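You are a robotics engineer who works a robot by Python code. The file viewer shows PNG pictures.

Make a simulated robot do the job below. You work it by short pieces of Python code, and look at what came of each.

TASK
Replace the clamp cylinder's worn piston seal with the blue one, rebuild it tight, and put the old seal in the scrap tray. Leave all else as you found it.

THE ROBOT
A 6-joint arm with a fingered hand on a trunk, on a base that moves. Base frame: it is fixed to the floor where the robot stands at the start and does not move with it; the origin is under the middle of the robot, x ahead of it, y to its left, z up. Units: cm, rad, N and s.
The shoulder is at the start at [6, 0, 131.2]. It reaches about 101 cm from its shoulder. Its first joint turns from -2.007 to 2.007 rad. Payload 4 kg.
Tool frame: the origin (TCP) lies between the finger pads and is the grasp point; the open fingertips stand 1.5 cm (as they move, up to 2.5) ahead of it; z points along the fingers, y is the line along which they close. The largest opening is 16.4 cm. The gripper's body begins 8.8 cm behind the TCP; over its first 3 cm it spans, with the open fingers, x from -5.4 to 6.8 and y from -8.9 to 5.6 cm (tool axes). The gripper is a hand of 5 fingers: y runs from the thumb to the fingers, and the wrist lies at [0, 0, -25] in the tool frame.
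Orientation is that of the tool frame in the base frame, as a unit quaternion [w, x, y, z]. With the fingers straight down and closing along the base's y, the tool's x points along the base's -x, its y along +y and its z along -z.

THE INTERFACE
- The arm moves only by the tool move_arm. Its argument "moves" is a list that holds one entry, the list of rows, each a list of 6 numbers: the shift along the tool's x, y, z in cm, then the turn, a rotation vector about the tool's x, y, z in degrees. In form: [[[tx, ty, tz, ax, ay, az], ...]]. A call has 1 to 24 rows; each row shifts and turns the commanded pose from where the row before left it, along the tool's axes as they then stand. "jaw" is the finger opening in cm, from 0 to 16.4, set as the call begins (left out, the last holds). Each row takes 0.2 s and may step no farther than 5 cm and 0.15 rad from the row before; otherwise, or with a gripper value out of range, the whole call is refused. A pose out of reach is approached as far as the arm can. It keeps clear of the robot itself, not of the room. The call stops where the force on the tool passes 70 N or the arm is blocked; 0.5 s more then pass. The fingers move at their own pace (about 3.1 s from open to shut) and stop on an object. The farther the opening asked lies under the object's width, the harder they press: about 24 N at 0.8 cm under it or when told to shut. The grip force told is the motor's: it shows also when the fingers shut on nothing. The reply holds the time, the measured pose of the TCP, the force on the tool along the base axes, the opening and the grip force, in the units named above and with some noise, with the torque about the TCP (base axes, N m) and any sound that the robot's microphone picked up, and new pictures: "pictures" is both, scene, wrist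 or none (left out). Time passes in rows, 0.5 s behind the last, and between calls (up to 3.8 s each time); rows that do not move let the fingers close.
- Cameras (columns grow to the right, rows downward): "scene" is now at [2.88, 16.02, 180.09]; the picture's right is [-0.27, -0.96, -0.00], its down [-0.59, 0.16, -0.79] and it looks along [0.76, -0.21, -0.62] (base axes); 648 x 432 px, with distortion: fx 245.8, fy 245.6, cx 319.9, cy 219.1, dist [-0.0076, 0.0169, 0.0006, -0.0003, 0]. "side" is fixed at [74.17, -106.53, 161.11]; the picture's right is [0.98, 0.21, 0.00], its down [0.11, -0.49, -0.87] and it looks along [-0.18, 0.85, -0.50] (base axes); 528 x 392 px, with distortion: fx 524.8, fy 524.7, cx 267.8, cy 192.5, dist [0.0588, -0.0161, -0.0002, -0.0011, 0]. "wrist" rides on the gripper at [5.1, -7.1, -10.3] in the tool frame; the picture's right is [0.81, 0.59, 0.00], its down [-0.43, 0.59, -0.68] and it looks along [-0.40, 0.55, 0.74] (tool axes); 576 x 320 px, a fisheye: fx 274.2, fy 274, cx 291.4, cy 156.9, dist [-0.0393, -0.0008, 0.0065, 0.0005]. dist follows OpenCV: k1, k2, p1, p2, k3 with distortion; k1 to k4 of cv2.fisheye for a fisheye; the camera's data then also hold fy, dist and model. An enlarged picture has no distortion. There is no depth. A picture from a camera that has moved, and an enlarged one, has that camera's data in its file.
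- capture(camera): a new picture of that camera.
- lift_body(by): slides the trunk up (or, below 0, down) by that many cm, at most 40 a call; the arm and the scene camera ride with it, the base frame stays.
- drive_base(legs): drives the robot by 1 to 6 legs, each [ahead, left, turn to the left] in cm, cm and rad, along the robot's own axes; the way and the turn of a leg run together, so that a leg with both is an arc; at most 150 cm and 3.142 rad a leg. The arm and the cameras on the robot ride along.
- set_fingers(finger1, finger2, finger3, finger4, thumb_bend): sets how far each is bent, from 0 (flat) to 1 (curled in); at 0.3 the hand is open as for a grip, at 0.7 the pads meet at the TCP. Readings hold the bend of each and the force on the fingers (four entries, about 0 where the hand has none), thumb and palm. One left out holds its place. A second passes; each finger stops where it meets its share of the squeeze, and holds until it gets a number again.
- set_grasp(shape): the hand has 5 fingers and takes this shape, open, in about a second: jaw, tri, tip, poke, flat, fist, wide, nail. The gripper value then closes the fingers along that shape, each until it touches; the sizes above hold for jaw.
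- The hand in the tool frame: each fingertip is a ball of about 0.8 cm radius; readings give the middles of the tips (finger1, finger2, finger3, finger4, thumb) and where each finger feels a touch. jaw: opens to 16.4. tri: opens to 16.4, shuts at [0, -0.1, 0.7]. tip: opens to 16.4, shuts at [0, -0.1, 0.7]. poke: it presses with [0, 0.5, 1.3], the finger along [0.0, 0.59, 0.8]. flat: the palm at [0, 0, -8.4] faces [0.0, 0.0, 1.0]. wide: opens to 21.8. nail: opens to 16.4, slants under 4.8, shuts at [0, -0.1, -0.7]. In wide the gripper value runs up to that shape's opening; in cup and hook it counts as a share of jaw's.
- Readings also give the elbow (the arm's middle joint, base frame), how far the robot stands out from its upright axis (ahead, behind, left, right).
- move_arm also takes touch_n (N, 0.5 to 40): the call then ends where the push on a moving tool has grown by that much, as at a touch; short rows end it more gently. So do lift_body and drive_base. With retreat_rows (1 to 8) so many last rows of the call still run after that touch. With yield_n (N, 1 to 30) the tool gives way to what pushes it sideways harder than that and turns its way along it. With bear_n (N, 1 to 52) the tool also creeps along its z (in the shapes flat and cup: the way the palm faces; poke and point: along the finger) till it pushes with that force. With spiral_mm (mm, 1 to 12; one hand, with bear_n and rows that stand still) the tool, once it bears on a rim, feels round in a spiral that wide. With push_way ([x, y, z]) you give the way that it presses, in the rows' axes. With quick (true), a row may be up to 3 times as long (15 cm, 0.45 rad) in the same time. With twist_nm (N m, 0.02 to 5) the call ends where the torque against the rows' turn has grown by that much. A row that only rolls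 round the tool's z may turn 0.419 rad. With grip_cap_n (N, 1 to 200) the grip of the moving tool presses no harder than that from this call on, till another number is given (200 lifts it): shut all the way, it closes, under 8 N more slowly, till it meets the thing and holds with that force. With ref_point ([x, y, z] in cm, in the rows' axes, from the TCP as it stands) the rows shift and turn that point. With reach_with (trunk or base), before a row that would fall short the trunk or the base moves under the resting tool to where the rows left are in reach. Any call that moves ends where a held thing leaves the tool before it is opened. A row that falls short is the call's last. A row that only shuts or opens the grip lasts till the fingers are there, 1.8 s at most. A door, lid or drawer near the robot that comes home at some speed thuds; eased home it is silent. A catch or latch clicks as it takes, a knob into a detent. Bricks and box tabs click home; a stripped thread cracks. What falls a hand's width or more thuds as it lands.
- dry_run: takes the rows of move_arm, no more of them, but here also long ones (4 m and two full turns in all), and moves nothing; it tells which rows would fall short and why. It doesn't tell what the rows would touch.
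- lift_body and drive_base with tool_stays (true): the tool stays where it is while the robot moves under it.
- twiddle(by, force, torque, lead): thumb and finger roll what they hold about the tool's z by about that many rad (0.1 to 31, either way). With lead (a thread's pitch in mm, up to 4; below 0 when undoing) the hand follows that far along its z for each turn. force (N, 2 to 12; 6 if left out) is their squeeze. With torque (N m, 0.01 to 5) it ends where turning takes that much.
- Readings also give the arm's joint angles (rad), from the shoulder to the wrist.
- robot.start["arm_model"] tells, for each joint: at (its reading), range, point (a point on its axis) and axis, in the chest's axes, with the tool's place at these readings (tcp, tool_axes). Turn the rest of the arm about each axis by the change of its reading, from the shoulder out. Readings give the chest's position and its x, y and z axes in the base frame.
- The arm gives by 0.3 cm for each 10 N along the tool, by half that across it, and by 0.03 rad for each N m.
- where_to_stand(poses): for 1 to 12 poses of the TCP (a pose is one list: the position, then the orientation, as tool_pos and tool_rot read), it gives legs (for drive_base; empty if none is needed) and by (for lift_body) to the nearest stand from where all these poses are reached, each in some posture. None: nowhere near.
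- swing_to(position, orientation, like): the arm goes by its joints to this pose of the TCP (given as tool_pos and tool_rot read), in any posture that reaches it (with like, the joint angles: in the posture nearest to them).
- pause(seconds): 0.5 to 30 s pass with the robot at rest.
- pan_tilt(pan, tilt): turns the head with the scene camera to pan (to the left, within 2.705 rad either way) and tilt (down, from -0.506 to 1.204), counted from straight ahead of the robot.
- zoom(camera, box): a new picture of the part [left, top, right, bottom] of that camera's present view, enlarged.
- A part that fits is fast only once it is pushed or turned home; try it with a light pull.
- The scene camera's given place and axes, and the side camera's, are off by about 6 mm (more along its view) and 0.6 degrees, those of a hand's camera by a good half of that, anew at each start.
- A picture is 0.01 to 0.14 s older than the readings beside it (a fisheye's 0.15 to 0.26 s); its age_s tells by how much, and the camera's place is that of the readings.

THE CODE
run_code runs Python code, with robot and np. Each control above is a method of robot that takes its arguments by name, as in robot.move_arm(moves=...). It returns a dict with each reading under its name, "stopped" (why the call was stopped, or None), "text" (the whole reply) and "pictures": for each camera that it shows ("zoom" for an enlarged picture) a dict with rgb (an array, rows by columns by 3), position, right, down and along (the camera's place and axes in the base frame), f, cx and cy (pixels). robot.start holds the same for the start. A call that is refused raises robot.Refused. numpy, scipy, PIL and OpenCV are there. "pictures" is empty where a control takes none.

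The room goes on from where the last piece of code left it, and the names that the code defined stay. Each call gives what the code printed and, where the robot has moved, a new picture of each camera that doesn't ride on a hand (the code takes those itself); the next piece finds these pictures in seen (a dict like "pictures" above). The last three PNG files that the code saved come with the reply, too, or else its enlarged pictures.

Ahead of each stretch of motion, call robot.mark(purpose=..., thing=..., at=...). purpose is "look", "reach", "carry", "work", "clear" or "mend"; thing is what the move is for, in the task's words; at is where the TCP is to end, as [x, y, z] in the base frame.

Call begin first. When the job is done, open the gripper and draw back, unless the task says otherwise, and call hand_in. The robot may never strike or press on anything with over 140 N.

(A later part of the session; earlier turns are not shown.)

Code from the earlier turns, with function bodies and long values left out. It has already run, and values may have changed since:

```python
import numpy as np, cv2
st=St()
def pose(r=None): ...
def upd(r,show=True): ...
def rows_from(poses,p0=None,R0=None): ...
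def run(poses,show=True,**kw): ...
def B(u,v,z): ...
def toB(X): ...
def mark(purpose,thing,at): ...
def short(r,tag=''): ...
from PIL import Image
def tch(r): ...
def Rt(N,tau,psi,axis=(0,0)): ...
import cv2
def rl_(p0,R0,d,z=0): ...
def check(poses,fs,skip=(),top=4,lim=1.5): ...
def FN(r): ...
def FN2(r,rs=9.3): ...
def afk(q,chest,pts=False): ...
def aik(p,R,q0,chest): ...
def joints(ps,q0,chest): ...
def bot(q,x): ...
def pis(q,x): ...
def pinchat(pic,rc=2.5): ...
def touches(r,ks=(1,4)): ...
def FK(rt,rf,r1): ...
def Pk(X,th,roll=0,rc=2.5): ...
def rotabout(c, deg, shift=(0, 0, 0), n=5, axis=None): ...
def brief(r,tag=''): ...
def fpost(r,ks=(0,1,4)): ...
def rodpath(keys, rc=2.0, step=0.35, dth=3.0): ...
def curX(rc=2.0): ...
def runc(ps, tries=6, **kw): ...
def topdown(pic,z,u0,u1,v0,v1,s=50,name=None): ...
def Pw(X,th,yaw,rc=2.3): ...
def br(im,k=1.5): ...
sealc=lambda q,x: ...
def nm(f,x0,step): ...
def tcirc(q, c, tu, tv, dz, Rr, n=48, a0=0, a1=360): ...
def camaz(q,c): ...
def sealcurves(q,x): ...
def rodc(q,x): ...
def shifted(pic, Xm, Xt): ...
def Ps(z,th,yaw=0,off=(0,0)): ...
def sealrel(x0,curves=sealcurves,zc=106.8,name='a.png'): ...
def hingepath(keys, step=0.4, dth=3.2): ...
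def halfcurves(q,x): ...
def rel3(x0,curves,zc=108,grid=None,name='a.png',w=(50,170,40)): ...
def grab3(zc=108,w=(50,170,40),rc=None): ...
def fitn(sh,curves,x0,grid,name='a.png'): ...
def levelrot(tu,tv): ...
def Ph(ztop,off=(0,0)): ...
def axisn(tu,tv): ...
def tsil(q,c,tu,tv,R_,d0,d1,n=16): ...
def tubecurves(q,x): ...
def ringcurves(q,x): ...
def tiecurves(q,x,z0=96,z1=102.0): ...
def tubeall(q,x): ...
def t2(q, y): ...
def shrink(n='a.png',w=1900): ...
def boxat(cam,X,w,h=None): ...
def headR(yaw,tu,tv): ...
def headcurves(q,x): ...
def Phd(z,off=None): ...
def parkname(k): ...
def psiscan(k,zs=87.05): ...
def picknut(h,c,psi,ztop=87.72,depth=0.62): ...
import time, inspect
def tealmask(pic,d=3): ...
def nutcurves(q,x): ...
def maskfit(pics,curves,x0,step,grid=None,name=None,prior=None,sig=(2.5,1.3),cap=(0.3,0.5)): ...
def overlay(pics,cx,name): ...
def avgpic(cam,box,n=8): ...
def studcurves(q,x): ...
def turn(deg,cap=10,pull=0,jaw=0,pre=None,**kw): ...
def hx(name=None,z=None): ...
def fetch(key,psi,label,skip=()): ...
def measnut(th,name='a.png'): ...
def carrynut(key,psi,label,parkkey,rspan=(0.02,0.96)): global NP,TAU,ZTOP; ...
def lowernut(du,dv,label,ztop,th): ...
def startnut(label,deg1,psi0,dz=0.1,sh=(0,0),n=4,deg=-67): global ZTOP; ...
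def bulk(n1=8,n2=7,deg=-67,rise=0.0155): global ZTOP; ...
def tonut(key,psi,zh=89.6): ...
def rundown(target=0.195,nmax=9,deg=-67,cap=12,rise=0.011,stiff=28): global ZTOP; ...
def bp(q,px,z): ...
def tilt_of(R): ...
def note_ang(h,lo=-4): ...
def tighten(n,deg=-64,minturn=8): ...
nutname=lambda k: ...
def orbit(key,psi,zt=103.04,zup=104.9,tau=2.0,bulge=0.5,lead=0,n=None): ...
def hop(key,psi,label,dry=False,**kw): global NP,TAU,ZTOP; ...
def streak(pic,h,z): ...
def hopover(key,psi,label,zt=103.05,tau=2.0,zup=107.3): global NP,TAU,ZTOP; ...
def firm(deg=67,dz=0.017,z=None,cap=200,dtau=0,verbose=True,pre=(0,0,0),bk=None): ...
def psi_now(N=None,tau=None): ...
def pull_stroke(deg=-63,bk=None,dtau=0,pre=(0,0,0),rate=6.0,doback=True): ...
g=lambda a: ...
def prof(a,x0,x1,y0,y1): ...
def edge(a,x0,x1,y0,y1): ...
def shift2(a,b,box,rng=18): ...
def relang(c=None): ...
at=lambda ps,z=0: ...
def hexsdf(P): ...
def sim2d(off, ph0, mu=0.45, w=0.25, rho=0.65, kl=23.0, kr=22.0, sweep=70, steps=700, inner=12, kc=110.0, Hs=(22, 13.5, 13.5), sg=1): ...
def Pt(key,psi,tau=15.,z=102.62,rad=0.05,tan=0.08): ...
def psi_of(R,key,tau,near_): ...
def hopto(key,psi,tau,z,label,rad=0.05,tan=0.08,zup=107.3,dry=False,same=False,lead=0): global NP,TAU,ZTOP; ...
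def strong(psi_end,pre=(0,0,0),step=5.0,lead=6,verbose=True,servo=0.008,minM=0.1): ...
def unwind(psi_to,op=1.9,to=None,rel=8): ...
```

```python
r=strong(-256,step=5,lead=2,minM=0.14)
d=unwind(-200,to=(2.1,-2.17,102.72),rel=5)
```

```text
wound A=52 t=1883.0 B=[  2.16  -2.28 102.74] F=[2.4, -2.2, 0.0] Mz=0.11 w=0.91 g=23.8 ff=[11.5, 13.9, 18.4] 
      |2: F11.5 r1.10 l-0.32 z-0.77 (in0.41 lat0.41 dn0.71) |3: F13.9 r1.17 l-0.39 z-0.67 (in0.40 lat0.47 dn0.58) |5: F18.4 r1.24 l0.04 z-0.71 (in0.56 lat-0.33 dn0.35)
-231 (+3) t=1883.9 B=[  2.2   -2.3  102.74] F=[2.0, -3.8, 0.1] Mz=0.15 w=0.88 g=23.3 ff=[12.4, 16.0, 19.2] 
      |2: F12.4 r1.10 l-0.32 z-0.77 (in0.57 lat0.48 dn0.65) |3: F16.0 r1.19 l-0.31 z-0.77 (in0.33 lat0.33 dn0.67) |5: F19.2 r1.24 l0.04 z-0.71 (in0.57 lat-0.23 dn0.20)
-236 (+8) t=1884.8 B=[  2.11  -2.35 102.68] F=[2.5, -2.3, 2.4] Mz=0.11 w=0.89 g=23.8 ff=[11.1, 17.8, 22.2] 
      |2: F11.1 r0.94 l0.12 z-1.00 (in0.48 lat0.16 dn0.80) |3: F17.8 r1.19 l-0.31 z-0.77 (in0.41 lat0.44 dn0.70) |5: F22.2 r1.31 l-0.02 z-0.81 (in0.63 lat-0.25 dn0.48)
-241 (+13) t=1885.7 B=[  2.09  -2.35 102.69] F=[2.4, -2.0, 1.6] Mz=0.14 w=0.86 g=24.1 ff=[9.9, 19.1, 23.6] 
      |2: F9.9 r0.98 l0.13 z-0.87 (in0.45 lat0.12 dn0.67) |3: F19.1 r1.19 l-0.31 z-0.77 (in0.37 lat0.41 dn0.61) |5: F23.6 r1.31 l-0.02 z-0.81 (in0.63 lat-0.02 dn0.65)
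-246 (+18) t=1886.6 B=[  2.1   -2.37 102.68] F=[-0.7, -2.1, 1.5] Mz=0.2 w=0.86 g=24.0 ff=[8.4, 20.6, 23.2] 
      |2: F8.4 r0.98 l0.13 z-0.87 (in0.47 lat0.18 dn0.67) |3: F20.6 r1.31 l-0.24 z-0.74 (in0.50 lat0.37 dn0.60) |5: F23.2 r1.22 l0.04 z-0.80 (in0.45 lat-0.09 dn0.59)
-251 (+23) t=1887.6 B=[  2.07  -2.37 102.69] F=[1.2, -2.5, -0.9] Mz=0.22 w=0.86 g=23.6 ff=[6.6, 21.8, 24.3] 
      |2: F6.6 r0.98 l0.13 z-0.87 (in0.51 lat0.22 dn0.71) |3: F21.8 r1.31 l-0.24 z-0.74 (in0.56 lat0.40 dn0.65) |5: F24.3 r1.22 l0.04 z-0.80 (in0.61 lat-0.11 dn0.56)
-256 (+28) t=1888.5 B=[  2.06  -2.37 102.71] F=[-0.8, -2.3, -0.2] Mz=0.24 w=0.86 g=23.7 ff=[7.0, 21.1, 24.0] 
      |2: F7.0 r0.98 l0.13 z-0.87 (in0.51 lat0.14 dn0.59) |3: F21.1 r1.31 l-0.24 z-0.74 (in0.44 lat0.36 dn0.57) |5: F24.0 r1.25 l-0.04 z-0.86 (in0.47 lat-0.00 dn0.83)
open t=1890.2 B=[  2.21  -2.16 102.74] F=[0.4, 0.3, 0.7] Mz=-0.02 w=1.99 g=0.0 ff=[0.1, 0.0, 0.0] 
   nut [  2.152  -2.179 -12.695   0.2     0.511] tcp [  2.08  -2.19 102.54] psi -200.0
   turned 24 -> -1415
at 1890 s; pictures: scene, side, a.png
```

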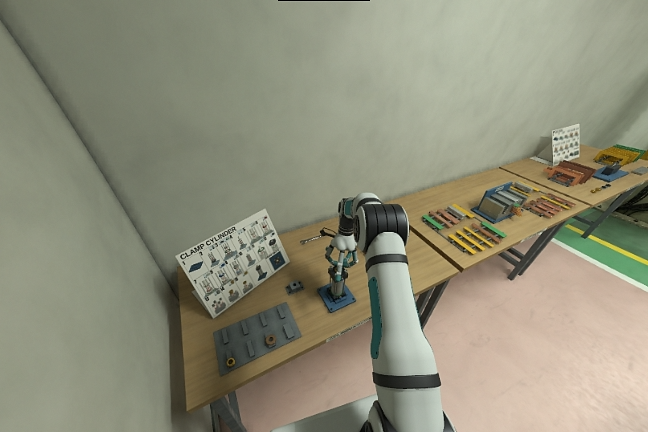

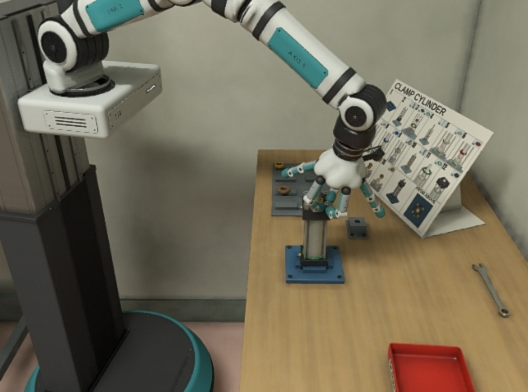

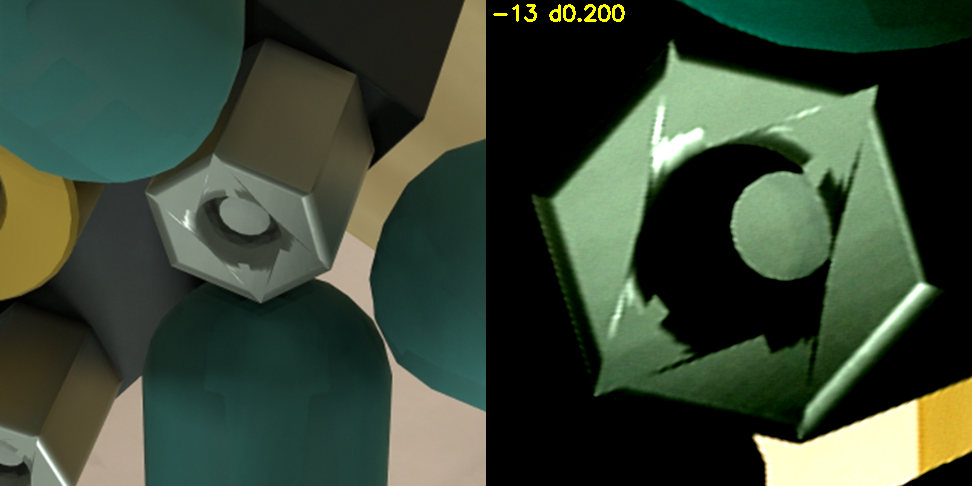

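```python
STUD={(1,1):(2.2,2.14),(-1,-1):(-2.11,-2.1),(1,-1):(2.14,-2.14),(-1,1):(-2.12,2.17)}
def reachtest(ps,deg):
    t=robot.dry_run(moves=[rows_from(ps[2::2]+[ps[-1],rl_(*ps[-1],deg/2),rl_(*ps[-1],deg)])])['text']; print(t[:200].split('\n')[0]); return t.startswith('every row')
kw=dict(rad=0.0,tan=0.04,same=True)
ps=hopto((1,1),-85,16,102.72,'nut 1',dry=True,**kw)
if reachtest(ps,-82):
    r=hopto((1,1),-85,16,102.72,'nut 1',**kw)
    if isinstance(r,dict) and st.ok:
        mark('work','nut 1: tighten',st.cp); r=strong(-166,step=6,lead=2,minM=0.12); d=unwind(-85,to=(*toB(st.cp)[:2],102.72),rel=5)
```

```text
clear: [('rod', 0.41, 'f5', 16), ('nut-1+1', 1.06, 'f5', 16), ('bush', 1.12, 'f5', 16)]
  clear: [('rod', 0.43, 'f5', 15), ('nut+1-1', 1.21, 'f2', 0), ('nut+1+1', 1.38, 'f2', 15)]
21
not run
every row is in reach
  clear: [('rod', 0.41, 'f5', 16), ('nut-1+1', 1.06, 'f5', 16), ('bush', 1.12, 'f5', 16)]
  clear: [('rod', 0.43, 'f5', 15), ('nut+1-1', 1.21, 'f2', 0), ('nut+1+1', 1.38, 'f2', 15)]
21
at t=1895.3 B=[  2.26   2.19 102.7 ] F=[-0.2, 0.1, 1.5] Mz=0.0 w=1.97 g=0.0 ff=[0.0, 0.0, 0.0] 
   nut [2.243 1.98  1.318 0.175 0.524] tcp [  2.28   2.01 102.6 ] psi -85.0
   turned 1 -> -1364
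wound A=34 t=1897.0 B=[  2.25   2.21 102.72] F=[-0.6, -0.6, -0.3] Mz=0.1 w=0.98 g=24.0 ff=[12.0, 12.5, 18.6] 
      |2: F12.0 r1.35 l-0.32 z-0.79 (in0.49 lat0.36 dn0.79) |3: F12.5 r1.16 l-0.21 z-0.68 (in0.46 lat0.15 dn0.45) |5: F18.6 r1.29 l0.02 z-0.79 (in0.55 lat-0.12 dn0.11)
-123 (+4) t=1897.7 B=[  2.29   2.21 102.7 ] F=[1.0, 0.2, 0.0] Mz=0.14 w=1.03 g=23.5 ff=[11.6, 13.5, 18.9] 
      |2: F11.6 r1.22 l-0.22 z-0.82 (in0.49 lat0.27 dn0.78) |3: F13.5 r1.16 l-0.21 z-0.68 (in0.42 lat0.10 dn0.41) |5: F18.9 r1.29 l0.02 z-0.79 (in0.53 lat-0.11 dn0.02)
-129 (+10) t=1898.5 B=[  2.27   2.11 102.58] F=[0.8, -0.7, 0.7] Mz=0.13 w=1.01 g=23.5 ff=[11.8, 14.9, 19.3] 
      |2: F11.8 r1.16 l-0.15 z-0.81 (in0.39 lat0.32 dn0.57) |3: F14.9 r1.27 l-0.21 z-0.72 (in0.55 lat0.06 dn0.41) |5: F19.3 r1.29 l0.02 z-0.79 (in0.45 lat-0.01 dn0.13)
-135 (+16) t=1899.1 B=[  2.24   2.13 102.59] F=[2.6, -0.7, 0.2] Mz=0.15 w=0.98 g=23.9 ff=[12.4, 16.3, 19.3] 
      |2: F12.4 r1.16 l-0.15 z-0.81 (in0.52 lat0.25 dn0.63) |3: F16.3 r1.27 l-0.21 z-0.72 (in0.50 lat0.30 dn0.27) |5: F19.3 r1.28 l0.03 z-0.81 (in0.57 lat-0.03 dn0.23)
-141 (+22) t=1899.9 B=[  2.26   2.13 102.59] F=[1.1, -0.1, -0.2] Mz=0.16 w=0.98 g=24.1 ff=[11.8, 17.8, 19.9] 
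      |2: F11.8 r1.20 l0.05 z-0.73 (in0.56 lat0.12 dn0.38) |3: F17.8 r1.27 l-0.21 z-0.72 (in0.51 lat0.35 dn0.27) |5: F19.9 r1.28 l0.03 z-0.81 (in0.64 lat0.06 dn0.33)
-147 (+28) t=1900.7 B=[  2.27   2.1  102.63] F=[1.3, -0.9, 0.7] Mz=0.17 w=0.93 g=23.6 ff=[11.2, 18.4, 21.3] 
      |2: F11.2 r1.20 l0.05 z-0.73 (in0.58 lat0.16 dn0.43) |3: F18.4 r1.27 l-0.21 z-0.72 (in0.50 lat0.29 dn0.11) |5: F21.3 r1.38 l0.00 z-0.74 (in0.71 lat0.18 dn0.44)
-153 (+34) t=1901.4 B=[  2.33   2.02 102.77] F=[2.6, -0.9, 1.3] Mz=0.17 w=0.92 g=24.0 ff=[9.1, 18.6, 21.8] 
      |2: F9.1 r1.18 l0.11 z-0.88 (in0.62 lat-0.15 dn0.56) |3: F18.6 r1.23 l0.08 z-0.84 (in0.55 lat0.02 dn0.47) |5: F21.8 r1.34 l-0.03 z-0.70 (in0.57 lat0.17 dn0.48)
-159 (+40) t=1902.0 B=[  2.32   1.96 102.93] F=[0.3, -0.2, 5.2] Mz=0.16 w=0.92 g=24.1 ff=[12.9, 15.8, 22.5] 
      |2: F12.9 r1.14 l0.08 z-0.85 (in0.50 lat-0.11 dn0.62) |3: F15.8 r1.22 l0.41 z-0.84 (in0.46 lat-0.40 dn0.54) |5: F22.5 r1.34 l-0.03 z-0.70 (in0.51 lat0.27 dn0.66)
-165 (+46) t=1902.7 B=[  2.3    2.   102.95] F=[-1.0, -1.0, 6.5] Mz=0.13 w=0.92 g=24.3 ff=[13.4, 16.6, 21.4] 
      |2: F13.4 r1.14 l0.08 z-0.85 (in0.46 lat-0.19 dn0.67) |3: F16.6 r1.15 l0.21 z-0.86 (in0.54 lat-0.26 dn0.60) |5: F21.4 r1.34 l-0.03 z-0.70 (in0.46 lat0.27 dn0.55)
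-166 (+47) t=1903.5 B=[  2.28   2.01 102.96] F=[-1.2, 0.2, 6.6] Mz=0.13 w=0.91 g=23.6 ff=[14.0, 18.5, 21.6] 
      |2: F14.0 r1.14 l0.08 z-0.85 (in0.43 lat-0.17 dn0.72) |3: F18.5 r1.25 l0.18 z-0.78 (in0.52 lat-0.26 dn0.48) |5: F21.6 r1.34 l-0.03 z-0.70 (in0.49 lat0.25 dn0.66)
open t=1905.9 B=[  2.34   2.04 102.67] F=[0.5, 0.1, 0.5] Mz=0.0 w=1.98 g=0.1 ff=[0.0, 0.0, 0.1] 
   nut [  2.314   2.102 -26.239   0.19    0.514] tcp [  2.34   2.13 102.75] psi -85.0
   turned 28 -> -1392
at 1906 s; pictures: scene, side, a.png
```

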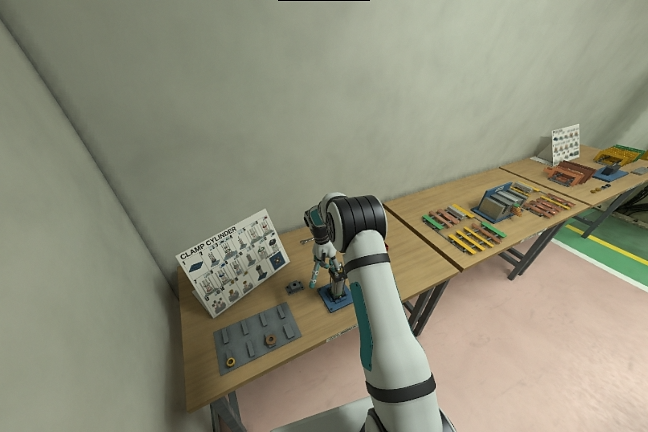

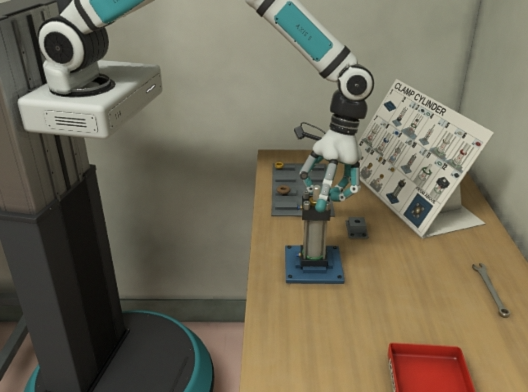

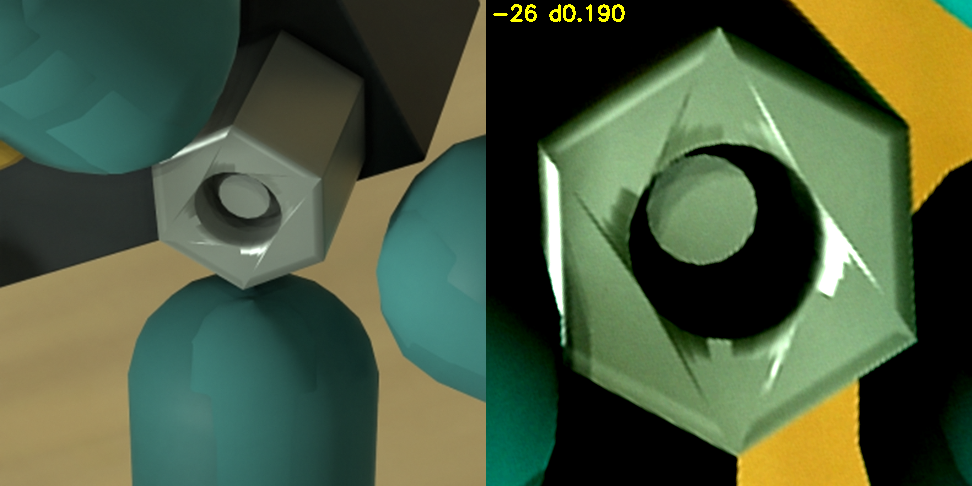

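```python
def preturn(psi):
    D=psi-st.psi; n=max(1,int(np.ceil(abs(D)/22))); p,R0=st.cp.copy(),st.cR.copy(); r=run([rl_(p,R0,D*(k+1)/n) for k in range(n)],show=False); st.psi=psi; return r
preturn(-94)
r=strong(-168,step=6,lead=2,minM=0.12); d=unwind(-85,to=(*toB(st.cp)[:2],102.72),rel=5)
```

```text
wound A=52 t=1908.4 B=[  2.34   2.06 102.64] F=[0.2, -0.1, 0.3] Mz=0.04 w=0.93 g=21.7 ff=[8.4, 12.3, 15.2] 
      |2: F8.4 r1.03 l-0.26 z-0.75 (in0.36 lat0.36 dn0.65) |3: F12.3 r1.23 l-0.29 z-0.81 (in0.49 lat0.31 dn0.57) |5: F15.2 r1.32 l-0.05 z-0.81 (in0.63 lat-0.22 dn0.57)
-150 (+4) t=1909.1 B=[  2.36   2.06 102.66] F=[1.7, 2.7, 0.7] Mz=0.17 w=0.87 g=23.8 ff=[11.3, 15.5, 19.9] 
      |2: F11.3 r1.03 l-0.26 z-0.75 (in0.48 lat0.49 dn0.57) |3: F15.5 r1.32 l-0.29 z-0.80 (in0.50 lat0.40 dn0.56) |5: F19.9 r1.19 l0.10 z-0.67 (in0.45 lat-0.12 dn0.36)
-156 (+10) t=1910.0 B=[  2.39   2.07 102.66] F=[1.1, 0.8, 1.1] Mz=0.2 w=0.92 g=24.3 ff=[10.5, 16.3, 21.7] 
      |2: F10.5 r1.12 l0.10 z-0.82 (in0.57 lat0.17 dn0.59) |3: F16.3 r1.32 l-0.27 z-0.75 (in0.46 lat0.31 dn0.61) |5: F21.7 r1.27 l0.00 z-0.79 (in0.60 lat0.05 dn0.54)
-162 (+16) t=1910.9 B=[  2.36   2.05 102.67] F=[1.7, 1.1, 0.5] Mz=0.25 w=0.91 g=24.4 ff=[9.5, 18.6, 24.0] 
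      |2: F9.5 r1.13 l0.19 z-0.76 (in0.58 lat0.10 dn0.55) |3: F18.6 r1.35 l-0.30 z-0.70 (in0.46 lat0.44 dn0.44) |5: F24.0 r1.27 l0.00 z-0.79 (in0.59 lat0.01 dn0.59)
-168 (+22) t=1911.8 B=[  2.4    2.06 102.72] F=[2.5, 0.6, -0.5] Mz=0.21 w=0.88 g=24.0 ff=[7.3, 19.5, 23.2] 
      |2: F7.3 r1.13 l0.19 z-0.76 (in0.53 lat0.16 dn0.47) |3: F19.5 r1.35 l-0.30 z-0.70 (in0.51 lat0.43 dn0.55) |5: F23.2 r1.27 l0.00 z-0.79 (in0.54 lat0.07 dn0.69)
open t=1913.7 B=[  2.15   2.1  102.76] F=[0.5, 0.2, 0.3] Mz=0.03 w=1.88 g=0.0 ff=[0.1, 0.0, 0.2] 
   nut [ 2.158  2.181 12.416  0.18   0.488] tcp [  2.3    2.12 102.6 ] psi -85.0
   turned 21 -> -1413
at 1914 s; pictures: scene, side, a.png
```

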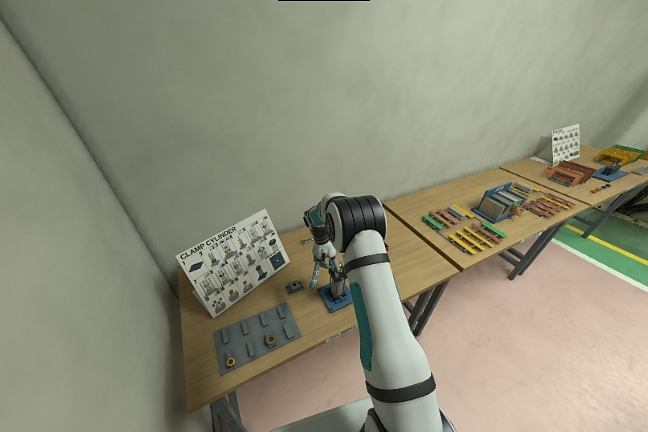

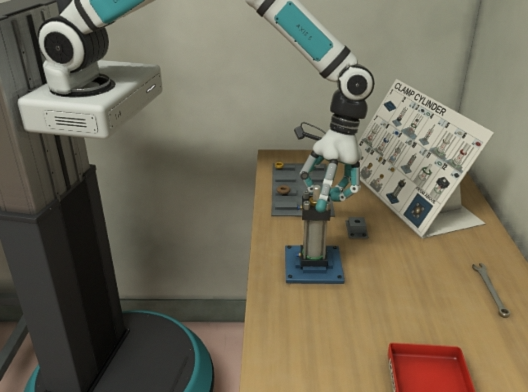

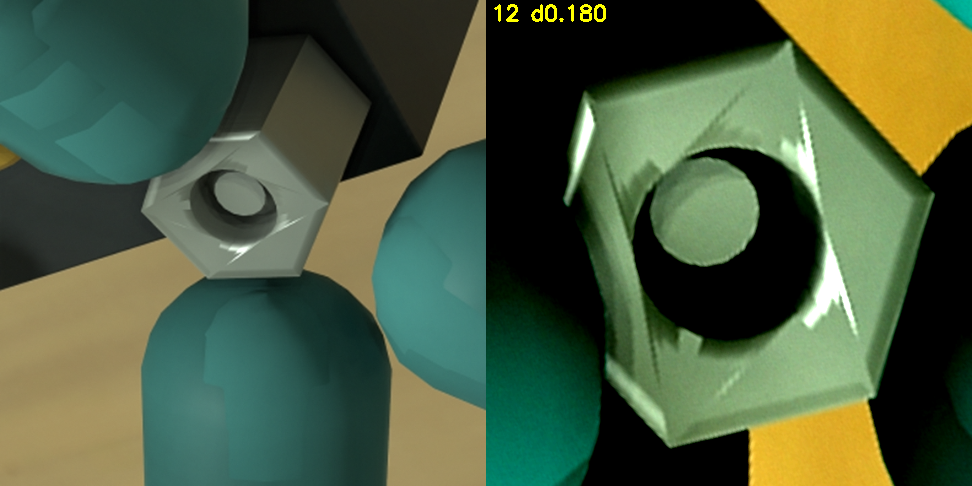

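```python
STUD[(1,1)]=(2.25,2.1)
ps=hopto((-1,1),2,16,102.72,'nut 4',dry=True,**kw)
if reachtest(ps,-80):
    r=hopto((-1,1),2,16,102.72,'nut 4',**kw)
    if isinstance(r,dict) and st.ok:
        mark('work','nut 4: tighten',st.cp); r=strong(-78,step=6,lead=2,minM=0.12); d=unwind(5,to=(*toB(st.cp)[:2],102.72),rel=5)
```

```text
clear: [('rod', 0.39, 'f5', 0), ('nut-1-1', 0.98, 'f5', 13), ('bush', 1.12, 'f5', 13)]
  clear: [('rod', 0.39, 'f5', 0), ('nut+1+1', 1.26, 'f2', 0), ('nut-1+1', 1.35, 'f2', 12)]
18
not run
every row is in reach
  clear: [('rod', 0.39, 'f5', 0), ('nut-1-1', 0.98, 'f5', 13), ('bush', 1.12, 'f5', 13)]
  clear: [('rod', 0.39, 'f5', 0), ('nut+1+1', 1.26, 'f2', 0), ('nut-1+1', 1.35, 'f2', 12)]
18
at t=1917.7 B=[ -2.06   2.22 102.54] F=[-0.4, 0.1, -0.2] Mz=0.03 w=1.88 g=0.2 ff=[0.0, 0.0, 0.0] 
   nut [-2.22   1.999  9.214  0.19   0.499] tcp [ -2.17   2.09 102.54] psi 2.0
   turned 1 -> -1374
wound A=53 t=1919.6 B=[ -2.11   2.24 102.65] F=[-2.0, 2.1, 1.0] Mz=0.12 w=0.91 g=23.9 ff=[11.5, 14.6, 18.7] 
      |2: F11.5 r1.17 l-0.36 z-0.87 (in0.53 lat0.51 dn0.67) |3: F14.6 r1.24 l-0.43 z-0.68 (in0.56 lat0.37 dn0.54) |5: F18.7 r1.14 l0.03 z-0.82 (in0.46 lat-0.22 dn0.43)
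-55 (+4) t=1920.5 B=[ -2.13   2.27 102.65] F=[-2.1, 2.2, 0.4] Mz=0.2 w=0.87 g=24.0 ff=[11.8, 17.6, 20.8] 
      |2: F11.8 r1.06 l-0.32 z-0.92 (in0.47 lat0.62 dn0.84) |3: F17.6 r1.24 l-0.43 z-0.68 (in0.50 lat0.39 dn0.54) |5: F20.8 r1.14 l0.03 z-0.82 (in0.43 lat-0.12 dn0.52)
-61 (+10) t=1921.4 B=[ -2.14   2.25 102.68] F=[-1.2, 1.7, -0.3] Mz=0.19 w=0.86 g=24.5 ff=[10.5, 19.8, 21.6] 
      |2: F10.5 r1.15 l-0.17 z-0.89 (in0.63 lat0.47 dn0.67) |3: F19.8 r1.33 l-0.33 z-0.73 (in0.53 lat0.36 dn0.61) |5: F21.6 r1.14 l0.03 z-0.82 (in0.42 lat-0.12 dn0.53)
-67 (+16) t=1922.3 B=[ -2.11   2.28 102.67] F=[-1.7, 1.9, 2.4] Mz=0.16 w=0.88 g=24.0 ff=[10.4, 21.5, 23.8] 
      |2: F10.4 r1.04 l0.10 z-0.88 (in0.49 lat0.25 dn0.74) |3: F21.5 r1.32 l-0.19 z-0.68 (in0.60 lat0.23 dn0.56) |5: F23.8 r1.14 l0.03 z-0.82 (in0.47 lat-0.14 dn0.63)
-73 (+22) t=1923.2 B=[ -2.01   2.47 102.76] F=[1.2, 2.8, 2.0] Mz=0.22 w=0.88 g=23.7 ff=[8.5, 23.3, 23.9] 
      |2: F8.5 r1.04 l0.10 z-0.88 (in0.47 lat0.29 dn0.64) |3: F23.3 r1.32 l-0.19 z-0.68 (in0.50 lat0.28 dn0.67) |5: F23.9 r1.14 l0.03 z-0.82 (in0.48 lat-0.05 dn0.81)
-78 (+27) t=1924.1 B=[ -1.98   2.46 102.77] F=[0.8, 2.9, 1.7] Mz=0.2 w=0.89 g=24.2 ff=[7.6, 22.8, 24.3] 
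      |2: F7.6 r1.04 l0.10 z-0.88 (in0.48 lat0.23 dn0.61) |3: F22.8 r1.32 l-0.19 z-0.68 (in0.52 lat0.34 dn0.56) |5: F24.3 r1.35 l0.01 z-0.82 (in0.61 lat-0.06 dn0.78)
open t=1926.0 B=[ -2.08   2.29 102.67] F=[0.2, 0.1, 0.3] Mz=0.01 w=1.91 g=0.1 ff=[0.0, 0.1, 0.1] 
   nut [ -2.072   2.189 -15.493   0.19    0.465] tcp [ -2.15   2.28 102.54] psi 5.0
   turned 25 -> -1398
at 1926 s; pictures: scene, side, a.png
```

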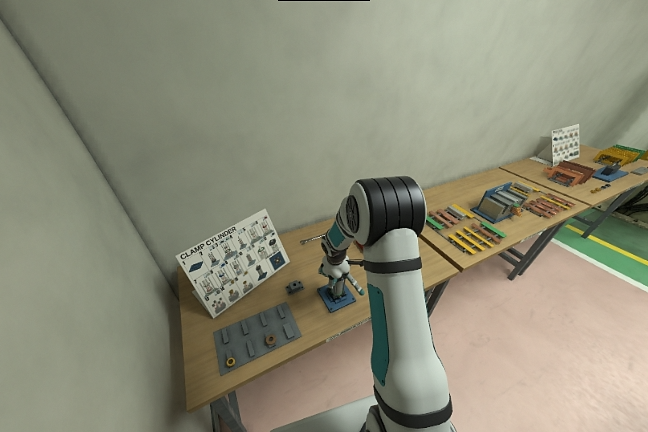

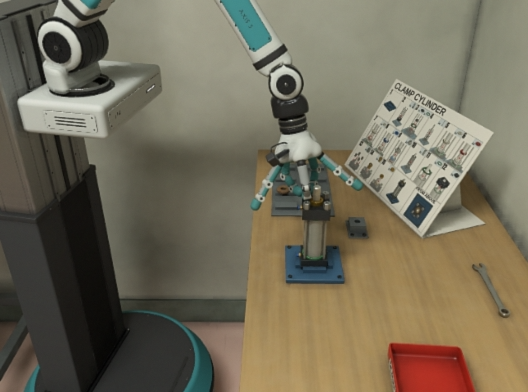

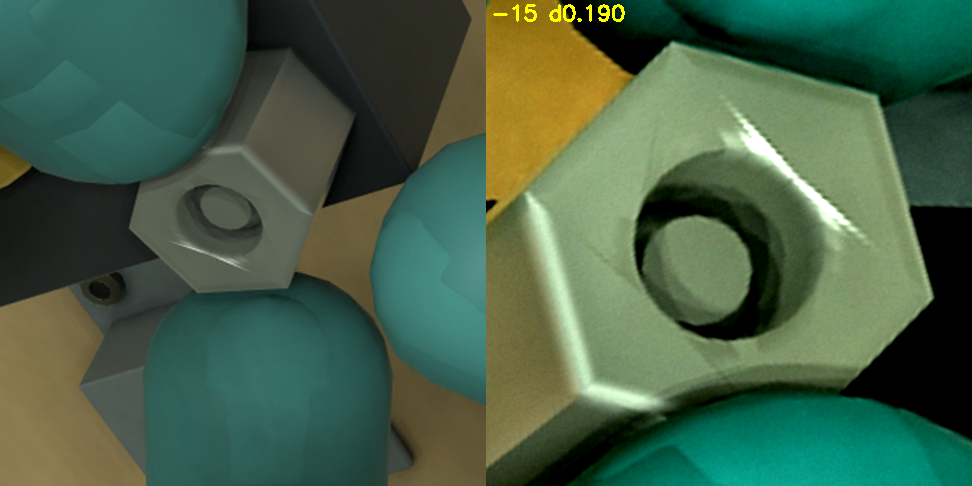

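```python
STUD[(-1,1)]=(-2.1,2.22)
r=st.r; print(r['joint angles'],r['chest position'],r['chest axes'])
```

```text
[0.089, 0.6, 0.0, 1.944, -0.363, 0.375, -1.621] [0.28, 0.07, 131.17] [[1.0, 0.0, -0.0017], [0.0, 1.0, -0.0007], [0.0017, 0.0007, 1.0]]
at 1926 s; pictures: none, as the robot has not moved
```

```python
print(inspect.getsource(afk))
r=st.r; q0=np.array(r['joint angles'])
import ast
try:
    chest=(np.array(r['chest position']),np.array(r['chest axes']).T); print(afk(q0,chest)[0],pose(r)[0])
except Exception as e: print('e',e)
for tau in (16,):
    q=q0.copy()
    for psi in (5,30,50,60,70,80,95):
        p,R=Pt((-1,-1),psi,tau,102.72,0,0.04); q,e=aik(p,R,q,chest); print(tau,psi,q.round(2),'%.0e'%e)
    qf=q.copy(); qf[4]+=np.pi*(-1 if qf[4]>0 else 1); qf[5]*=-1; qf[6]+=np.pi; q,e=aik(p,R,qf,chest); print('flip',q.round(2),e)
```

```text
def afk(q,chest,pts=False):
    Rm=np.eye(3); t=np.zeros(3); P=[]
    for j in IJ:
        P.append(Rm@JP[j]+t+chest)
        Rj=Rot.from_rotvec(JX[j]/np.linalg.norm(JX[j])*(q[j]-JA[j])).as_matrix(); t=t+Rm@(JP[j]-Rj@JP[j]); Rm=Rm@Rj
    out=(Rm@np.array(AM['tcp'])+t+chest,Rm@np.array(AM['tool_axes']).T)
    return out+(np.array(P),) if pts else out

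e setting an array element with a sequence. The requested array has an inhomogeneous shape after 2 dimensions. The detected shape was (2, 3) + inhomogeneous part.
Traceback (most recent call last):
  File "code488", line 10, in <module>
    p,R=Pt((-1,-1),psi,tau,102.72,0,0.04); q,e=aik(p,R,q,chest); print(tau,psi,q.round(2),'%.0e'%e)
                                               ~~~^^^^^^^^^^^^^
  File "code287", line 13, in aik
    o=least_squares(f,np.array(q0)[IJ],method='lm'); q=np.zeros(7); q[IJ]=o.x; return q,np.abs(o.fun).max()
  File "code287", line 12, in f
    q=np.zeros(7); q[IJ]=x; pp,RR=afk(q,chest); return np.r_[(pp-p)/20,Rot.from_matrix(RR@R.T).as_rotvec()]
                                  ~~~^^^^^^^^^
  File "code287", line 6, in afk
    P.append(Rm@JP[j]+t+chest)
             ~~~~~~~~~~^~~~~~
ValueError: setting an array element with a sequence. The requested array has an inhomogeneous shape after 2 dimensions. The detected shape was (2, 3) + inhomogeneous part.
at 1926 s; pictures: none, as the robot has not moved
```

```python
chest=np.array(r['chest position']); print(afk(q0,chest)[0],pose(r)[0])
for sh in ((0,0,0),(0,-20,0),(0,-30,0)):
    q=q0.copy(); print('base shift',sh)
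    for psi in (5,30,50,60,70,80,95):
        p,R=Pt((-1,-1),psi,16,102.72,0,0.04); q,e=aik(p,R,q,chest+np.array(sh)); print('  ',psi,q.round(2),'%.0e'%e)
    qf=q.copy(); qf[4]+=np.pi*(-1 if qf[4]>0 else 1); qf[5]*=-1; qf[6]+=np.pi; q,e=aik(p,R,qf,chest+np.array(sh)); print('flip',q.round(2),e)
```

```text
[ 60.811  -8.009 102.887] [ 60.72  -8.05 102.67]
base shift (0, 0, 0)
   5 [ 0.34  0.71  0.    1.74  0.45  0.67 -2.55] 7e-16
   30 [ 0.34  0.71  0.    1.74  0.45  0.67 -2.98] 1e-15
   50 [ 0.34  0.71  0.    1.74  0.45  0.67 -3.33] 7e-16
   60 [ 0.34  0.71  0.    1.74  0.45  0.67 -3.51] 6e-16
   70 [ 0.34  0.71  0.    1.74  0.45  0.67 -3.68] 4e-16
   80 [ 0.34  0.71  0.    1.74  0.45  0.67 -3.86] 1e-15
   95 [ 0.34  0.71  0.    1.74  0.45  0.67 -4.12] 3e-15
flip [ 0.34  0.71  0.    1.74 -2.7  -0.67 -0.98] 4.440892098500626e-16
base shift (0, -20, 0)
   5 [-0.03  0.65  0.    1.86  0.47  0.52 -2.22] 7e-16
   30 [-0.03  0.65  0.    1.86  0.47  0.52 -2.66] 1e-15
   50 [-0.03  0.65  0.    1.86  0.47  0.52 -3.  ] 5e-16
   60 [-0.03  0.65  0.    1.86  0.47  0.52 -3.18] 4e-16
   70 [-0.03  0.65  0.    1.86  0.47  0.52 -3.35] 1e-15
   80 [-0.03  0.65  0.    1.86  0.47  0.52 -3.53] 4e-16
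   95 [-0.03  0.65  0.    1.86  0.47  0.52 -3.79] 1e-15
flip [-0.03  0.65  0.    1.86 -2.67 -0.52 -0.65] 1.0658141036401502e-15
base shift (0, -30, 0)
   5 [-0.22  0.67  0.    1.81  0.42  0.49 -1.99] 7e-16
   30 [-0.22  0.67  0.    1.81  0.42  0.49 -2.42] 1e-15
   50 [-0.22  0.67  0.    1.81  0.42  0.49 -2.77] 1e-15
   60 [-0.22  0.67  0.    1.81  0.42  0.49 -2.95] 2e-15
   70 [-0.22  0.67  0.    1.81  0.42  0.49 -3.12] 1e-15
   80 [-0.22  0.67  0.    1.81  0.42  0.49 -3.29] 6e-16
   95 [-0.22  0.67  0.    1.81  0.42  0.49 -3.56] 4e-16
flip [-0.23  0.67  0.    1.81 -2.72 -0.49 -0.41] 1.7763568394002505e-15
at 1926 s; pictures: none, as the robot has not moved
```

```python
def Pt2(key,psi,tau,z,az=None,rad=0.0,tan=0.04):
    p,R=Pt(key,psi,tau,z,rad,tan)
    if az is not None: R=Rt((np.cos(np.radians(az)),np.sin(np.radians(az))),tau,psi)
    return p,R
for sh in ((0,0,0),(0,0,15),(0,0,-15),(10,0,0),(10,0,15),(15,0,0),(0,10,0),(10,10,0),(12,-15,0)):
    s=''
    for tau,az in ((16,None),(20,None),(20,-125),(22,-120)):
        q=q0.copy(); p,R=Pt2((-1,-1),5,tau,102.72,az); q,e=aik(p,R,q,chest+np.array(sh)); lim=5+np.degrees(q[6]+2*np.pi-2.99)
        s+=f' | t{tau} az{az}: j4 {q[4]:.2f} j5 {q[5]:.2f} end {lim:.0f}'
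    print(sh,s)
key=(-1,-1); skip=(nutname(key),'tie%+d%+d'%key)
for tau,az in ((16,None),(20,None),(20,-125),(22,-120)):
    print(tau,az)
    for psi in (95,85,75,45,35,25,15):
        print('  ',psi,end=''); check([Pt2(key,psi,tau,102.65,az)],FN2(1.75 if psi>90 else 1.25),skip=skip,top=3,lim=0.45)
```

```text
(0, 0, 0)  | t16 azNone: j4 0.45 j5 0.67 end 48 | t20 azNone: j4 0.56 j5 0.68 end 41 | t20 az-125: j4 0.52 j5 0.76 end 43 | t22 az-120: j4 0.54 j5 0.81 end 42
(0, 0, 15)  | t16 azNone: j4 0.60 j5 0.49 end 37 | t20 azNone: j4 0.75 j5 0.51 end 28 | t20 az-125: j4 0.66 j5 0.59 end 33 | t22 az-120: j4 0.66 j5 0.65 end 33
(0, 0, -15)  | t16 azNone: j4 0.34 j5 0.93 end 57 | t20 azNone: j4 0.43 j5 0.93 end 51 | t20 az-125: j4 0.42 j5 1.01 end 53 | t22 az-120: j4 0.44 j5 1.05 end 52
(10, 0, 0)  | t16 azNone: j4 0.54 j5 0.55 end 37 | t20 azNone: j4 0.67 j5 0.58 end 28 | t20 az-125: j4 0.60 j5 0.65 end 33 | t22 az-120: j4 0.61 j5 0.70 end 32
(10, 0, 15)  | t16 azNone: j4 0.89 j5 0.36 end 15 | t20 azNone: j4 1.03 j5 0.41 end 5 | t20 az-125: j4 0.87 j5 0.47 end 15 | t22 az-120: j4 0.83 j5 0.53 end 16
(15, 0, 0)  | t16 azNone: j4 0.60 j5 0.51 end 30 | t20 azNone: j4 0.73 j5 0.54 end 22 | t20 az-125: j4 0.64 j5 0.61 end 27 | t22 az-120: j4 0.64 j5 0.66 end 26
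(0, 10, 0)  | t16 azNone: j4 0.40 j5 0.78 end 42 | t20 azNone: j4 0.50 j5 0.80 end 36 | t20 az-125: j4 0.46 j5 0.88 end 39 | t22 az-120: j4 0.47 j5 0.94 end 39
(10, 10, 0)  | t16 azNone: j4 0.46 j5 0.67 end 32 | t20 azNone: j4 0.56 j5 0.70 end 25 | t20 az-125: j4 0.50 j5 0.77 end 29 | t22 az-120: j4 0.50 j5 0.83 end 29
(12, -15, 0)  | t16 azNone: j4 0.68 j5 0.39 end 47 | t20 azNone: j4 0.89 j5 0.40 end 33 | t20 az-125: j4 0.80 j5 0.48 end 38 | t22 az-120: j4 0.82 j5 0.53 end 36
16 None
   95  clear: [('nut+1-1', 0.11, 'f5', 0), ('bush', 0.22, 'f5', 0), ('head', 0.34, 'f2', 0)]
   85  clear: [('nut+1-1', 0.14, 'f5', 0), ('head', 0.29, 'f2', 0), ('bush', 0.41, 'f5', 0)]
   75  clear: [('nut+1-1', 0.3, 'f5', 0), ('head', 0.34, 'f2', 0)]
   45  clear: [('nut-1+1', 0.17, 'f3', 0)]
   35  clear: [('nut-1+1', 0.13, 'f3', 0), ('bush', 0.35, 'f3', 0)]
   25  clear: [('bush', 0.23, 'f3', 0), ('nut-1+1', 0.27, 'f3', 0), ('rod', 0.34, 'f3', 0)]
   15  clear: [('rod', -0.17, 'f3', 0), ('bush', 0.16, 'f3', 0)]
20 None
   95  clear: [('head', 0.25, 'f2', 0), ('nut+1-1', 0.28, 'f5', 0), ('bush', 0.32, 'f5', 0)]
   85  clear: [('head', 0.21, 'f2', 0), ('nut+1-1', 0.29, 'f5', 0)]
   75  clear: [('head', 0.27, 'f2', 0), ('nut+1-1', 0.43, 'f5', 0)]
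   45  clear: [('nut-1+1', 0.31, 'f3', 0), ('head', 0.43, 'f2', 0)]
   35  clear: [('nut-1+1', 0.29, 'f3', 0), ('bush', 0.44, 'f3', 0)]
   25  clear: [('bush', 0.32, 'f3', 0), ('rod', 0.4, 'f3', 0), ('nut-1+1', 0.43, 'f3', 0)]
   15  clear: [('rod', -0.11, 'f3', 0), ('bush', 0.26, 'f3', 0), ('head', 0.43, 'f5', 0)]
20 -125
   95  clear: [('nut+1-1', 0.12, 'f5', 0), ('head', 0.25, 'f2', 0), ('bush', 0.27, 'f5', 0)]
   85  clear: [('nut+1-1', 0.13, 'f5', 0), ('head', 0.22, 'f2', 0)]
   75  clear: [('head', 0.29, 'f2', 0), ('nut+1-1', 0.3, 'f5', 0)]
   45  clear: [('nut-1+1', 0.44, 'f3', 0)]
   35  clear: [('nut-1+1', 0.42, 'f3', 0), ('head', 0.44, 'f5', 0)]
   25  clear: [('rod', 0.34, 'f3', 0), ('bush', 0.35, 'f3', 0), ('head', 0.41, 'f5', 0)]
   15  clear: [('rod', -0.19, 'f3', 0), ('bush', 0.27, 'f3', 0), ('head', 0.38, 'f5', 0)]
22 -120
   95  clear: [('nut+1-1', 0.09, 'f5', 0), ('head', 0.22, 'f2', 0), ('bush', 0.28, 'f5', 0)]
   85  clear: [('nut+1-1', 0.1, 'f5', 0), ('head', 0.19, 'f2', 0)]
   75  clear: [('head', 0.27, 'f2', 0), ('nut+1-1', 0.28, 'f5', 0)]
   45  clear: [('head', 0.43, 'f5', 0)]
   35  clear: [('head', 0.39, 'f5', 0)]
   25  clear: [('rod', 0.33, 'f3', 0), ('head', 0.36, 'f5', 0), ('bush', 0.39, 'f3', 0)]
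   15  clear: [('rod', -0.22, 'f3', 0), ('bush', 0.31, 'f3', 0), ('head', 0.33, 'f5', 0)]
at 1926 s; pictures: none, as the robot has not moved
```

```python
key=(-1,-1); p1,R1=Pt(key,-266,20,102.68,0.0,0.04); mark('reach','nut 2',p1)
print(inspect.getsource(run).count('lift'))
check([(st.cp+[0,0,z],st.cR) for z in (0.5,1,2,3,4)],FN(1.8),skip=('nut-1+1','tie-1+1'))
pc=st.cp.copy(); pm=pose()[0]
r=upd(robot.lift_body(by=14),False); short(r,'lift'); print(r['chest position'],r['trunk travel left (down, up)'] if 'trunk travel left (down, up)' in r else '')
st.cp=pc+[0,0,14]; print(toB(st.cp))
k0=(-1,1); b0=toB(st.cp); b1=toB(p1); tv0=np.array(k0)/np.sqrt(2)*16; tv1=np.array(key)/np.sqrt(2)*20; n=15
k=np.arange(n)+0.5; w=np.minimum(1,np.minimum(k,n-k)/2.0); f=np.cumsum(w)/w.sum(); ps=[]
for s in f:
    tv=tv0+(tv1-tv0)*s; xy=b0[:2]+(b1[:2]-b0[:2])*s; ps.append((B(xy[0],xy[1],b0[2]+(108.0-b0[2])*s**2),Rt(tv,np.linalg.norm(tv),5+(-266-5)*s)))
ps+=[(B(b1[0],b1[1],z),R1) for z in (107.0,105.8,104.6,103.6,103.0,102.68)]
print(max(np.linalg.norm(x[3:]) for x in rows_from(ps))); check(ps[:-3],FN(1.8),top=3,lim=4); check(ps,FN(1.8),skip=('nut-1-1','tie-1-1'),top=3,lim=4)
J=joints(ps+[rl_(p1,R1,-x) for x in (30,60,64,68)],np.array(r['joint angles']),np.array(r['chest position'])); print(J[[0,5,10,14,-5,-3,-2,-1]].round(2))
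```

```text
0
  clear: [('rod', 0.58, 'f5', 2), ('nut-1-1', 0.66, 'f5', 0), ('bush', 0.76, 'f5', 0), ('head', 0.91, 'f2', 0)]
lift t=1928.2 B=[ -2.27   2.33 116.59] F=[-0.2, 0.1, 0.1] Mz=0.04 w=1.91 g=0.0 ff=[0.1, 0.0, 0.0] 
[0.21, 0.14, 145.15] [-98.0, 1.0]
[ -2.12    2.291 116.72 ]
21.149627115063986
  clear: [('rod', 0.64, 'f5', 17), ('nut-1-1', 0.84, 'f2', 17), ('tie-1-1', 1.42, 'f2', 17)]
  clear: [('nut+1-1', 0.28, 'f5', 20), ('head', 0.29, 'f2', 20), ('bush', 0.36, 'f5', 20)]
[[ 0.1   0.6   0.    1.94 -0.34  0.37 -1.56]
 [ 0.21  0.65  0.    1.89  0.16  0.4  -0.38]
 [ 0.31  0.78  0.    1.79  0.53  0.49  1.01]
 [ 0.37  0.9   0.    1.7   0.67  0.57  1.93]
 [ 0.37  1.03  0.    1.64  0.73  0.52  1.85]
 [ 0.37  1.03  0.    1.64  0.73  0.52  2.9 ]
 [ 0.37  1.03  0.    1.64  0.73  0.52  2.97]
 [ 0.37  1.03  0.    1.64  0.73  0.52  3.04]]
at 1928 s; pictures: scene, side
```

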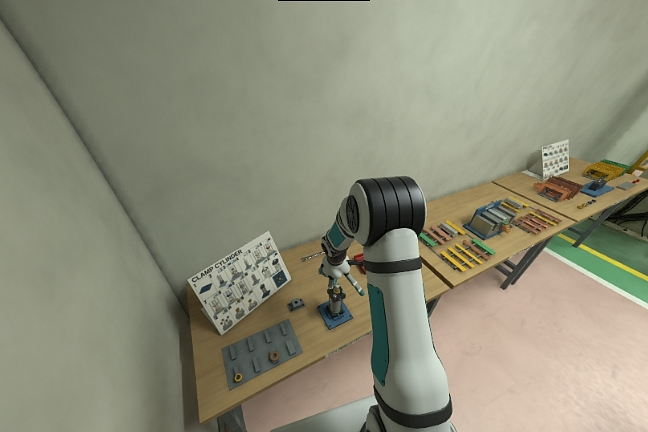

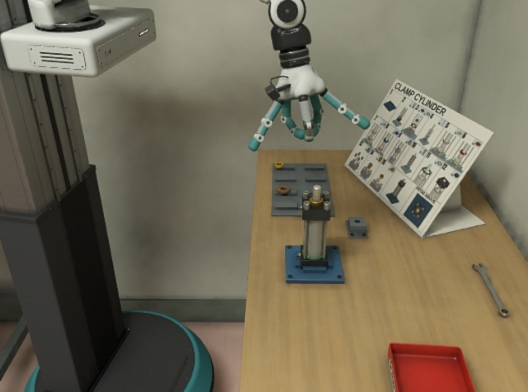

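```python
r=run(ps[:15],quick=True,show=False); short(r,'above'); print(r['joint angles'])
if not r['stopped'] and np.linalg.norm(pose(r)[0]-st.cp)<0.5:
    r=run(ps[15:],show=False); short(r,'at'); tch(r)
    NP=STUD[key]; TAU=20; ZTOP=103.41; st.psi=-266.; h=hx(); note_ang(h,-30); Image.fromarray(st.c['rgb']).save('a.png'); fpost(r,(1,2,4))
```

```text
above t=1931.8 B=[ -2.16  -2.19 107.98] F=[-0.8, -0.1, -0.3] Mz=-0.03 w=1.91 g=0.0 ff=[0.0, 0.1, 0.0] 
[0.37, 0.899, 0.0, 1.7, 0.67, 0.572, 1.93]
at t=1933.5 B=[ -2.25  -2.16 102.57] F=[-1.0, -0.2, 0.9] Mz=0.01 w=1.91 g=0.0 ff=[0.0, 0.0, 0.3] 
      |5: F0.3 r1.67 l-0.02 z-0.83 (in0.65 lat0.06 dn0.22)
   nut [-2.191 -2.064 -5.618  0.175  0.428] tcp [ -2.15  -2.1  102.68] psi -266.0
   turned 0 -> -1382
     |2 b0.71 r1.71 l0.04 z-0.76 F0.0 |3 b0.71 r1.78 l-0.10 z-0.69 F0.0 |5 b0.6 r1.67 l-0.02 z-0.83 F0.3
at 1933 s; pictures: scene, side, a.png
```

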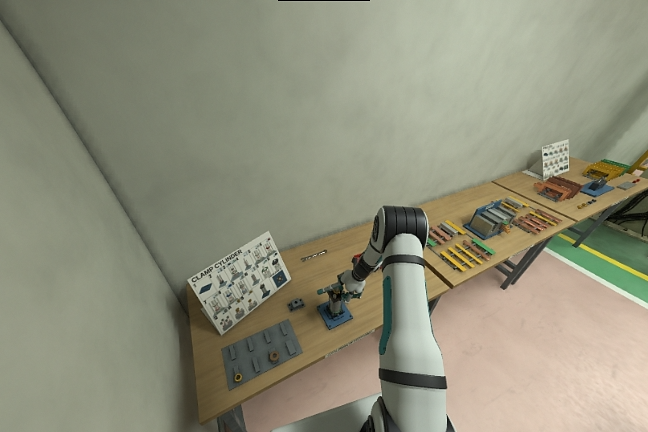

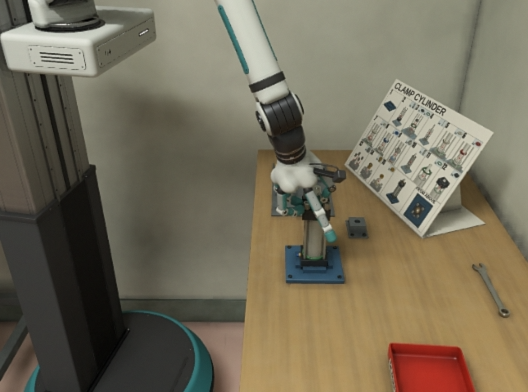

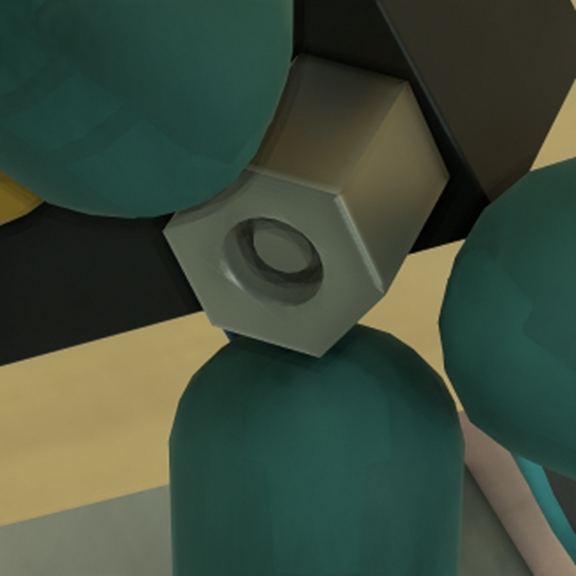

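```python
mark('work','nut 2: tighten',st.cp)
r=strong(-331,pre=(0.13,0.05,0.02),step=6,lead=2,minM=0.12); print(r['joint angles']); d=unwind(-290,to=(*toB(st.cp)[:2],102.7),rel=3)
```

```text
wound A=40 t=1935.3 B=[ -2.09  -2.06 102.64] F=[-2.4, -2.1, 0.5] Mz=0.05 w=0.9 g=23.8 ff=[13.5, 11.9, 17.7] 
      |2: F13.5 r1.18 l-0.24 z-0.78 (in0.46 lat0.33 dn0.72) |3: F11.9 r1.18 l-0.21 z-0.76 (in0.55 lat0.29 dn0.79) |5: F17.7 r1.31 l-0.01 z-0.76 (in0.54 lat-0.38 dn0.70)
-310 (+4) t=1936.2 B=[ -2.07  -2.08 102.65] F=[-2.3, -1.3, 0.2] Mz=0.16 w=0.88 g=24.0 ff=[13.1, 11.7, 17.8] 
      |2: F13.1 r1.17 l-0.15 z-0.81 (in0.44 lat0.18 dn0.72) |3: F11.7 r1.21 l-0.07 z-0.64 (in0.54 lat0.04 dn0.67) |5: F17.8 r1.31 l-0.01 z-0.76 (in0.54 lat0.05 dn0.67)
-316 (+10) t=1937.0 B=[ -2.11  -2.08 102.64] F=[-1.6, -1.6, 0.3] Mz=0.09 w=0.88 g=24.0 ff=[13.5, 13.1, 19.5] 
      |2: F13.5 r1.14 l0.04 z-0.78 (in0.53 lat0.11 dn0.68) |3: F13.1 r1.21 l-0.07 z-0.64 (in0.39 lat-0.03 dn0.62) |5: F19.5 r1.20 l-0.05 z-0.83 (in0.49 lat0.20 dn0.77)
-322 (+16) t=1937.7 B=[ -2.13  -2.09 102.63] F=[-1.3, -1.5, 0.6] Mz=0.15 w=0.87 g=23.8 ff=[12.9, 13.9, 19.9] 
      |2: F12.9 r1.23 l0.03 z-0.75 (in0.54 lat0.08 dn0.64) |3: F13.9 r1.23 l0.04 z-0.54 (in0.46 lat-0.00 dn0.34) |5: F19.9 r1.20 l-0.05 z-0.83 (in0.53 lat0.28 dn0.72)
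-328 (+22) t=1938.6 B=[ -2.06  -2.11 102.65] F=[-1.5, -1.0, 0.1] Mz=0.22 w=0.88 g=24.4 ff=[12.8, 15.5, 21.0] 
      |2: F12.8 r1.23 l0.03 z-0.75 (in0.51 lat-0.03 dn0.62) |3: F15.5 r1.23 l0.04 z-0.54 (in0.42 lat0.01 dn0.17) |5: F21.0 r1.20 l-0.05 z-0.83 (in0.50 lat0.41 dn0.79)
-331 (+25) t=1939.3 B=[ -2.14  -2.06 102.61] F=[-1.6, -0.8, 0.8] Mz=0.18 w=0.88 g=23.5 ff=[11.3, 16.6, 22.5] 
      |2: F11.3 r1.23 l0.03 z-0.75 (in0.54 lat0.15 dn0.65) |3: F16.6 r1.31 l-0.06 z-0.56 (in0.47 lat0.09 dn0.23) |5: F22.5 r1.20 l-0.05 z-0.83 (in0.47 lat0.25 dn0.82)
[0.367, 1.019, 0.0, 1.644, 0.742, 0.517, 2.976]
open t=1941.5 B=[ -2.08  -2.   102.66] F=[0.2, 0.0, 0.2] Mz=-0.03 w=1.88 g=0.2 ff=[0.1, 0.0, 0.0] 
   nut [ -2.09   -2.212 -21.19    0.175   0.507] tcp [ -2.09  -2.15 102.63] psi -290.0
   turned 16 -> -1398
at 1942 s; pictures: scene, side, a.png
```

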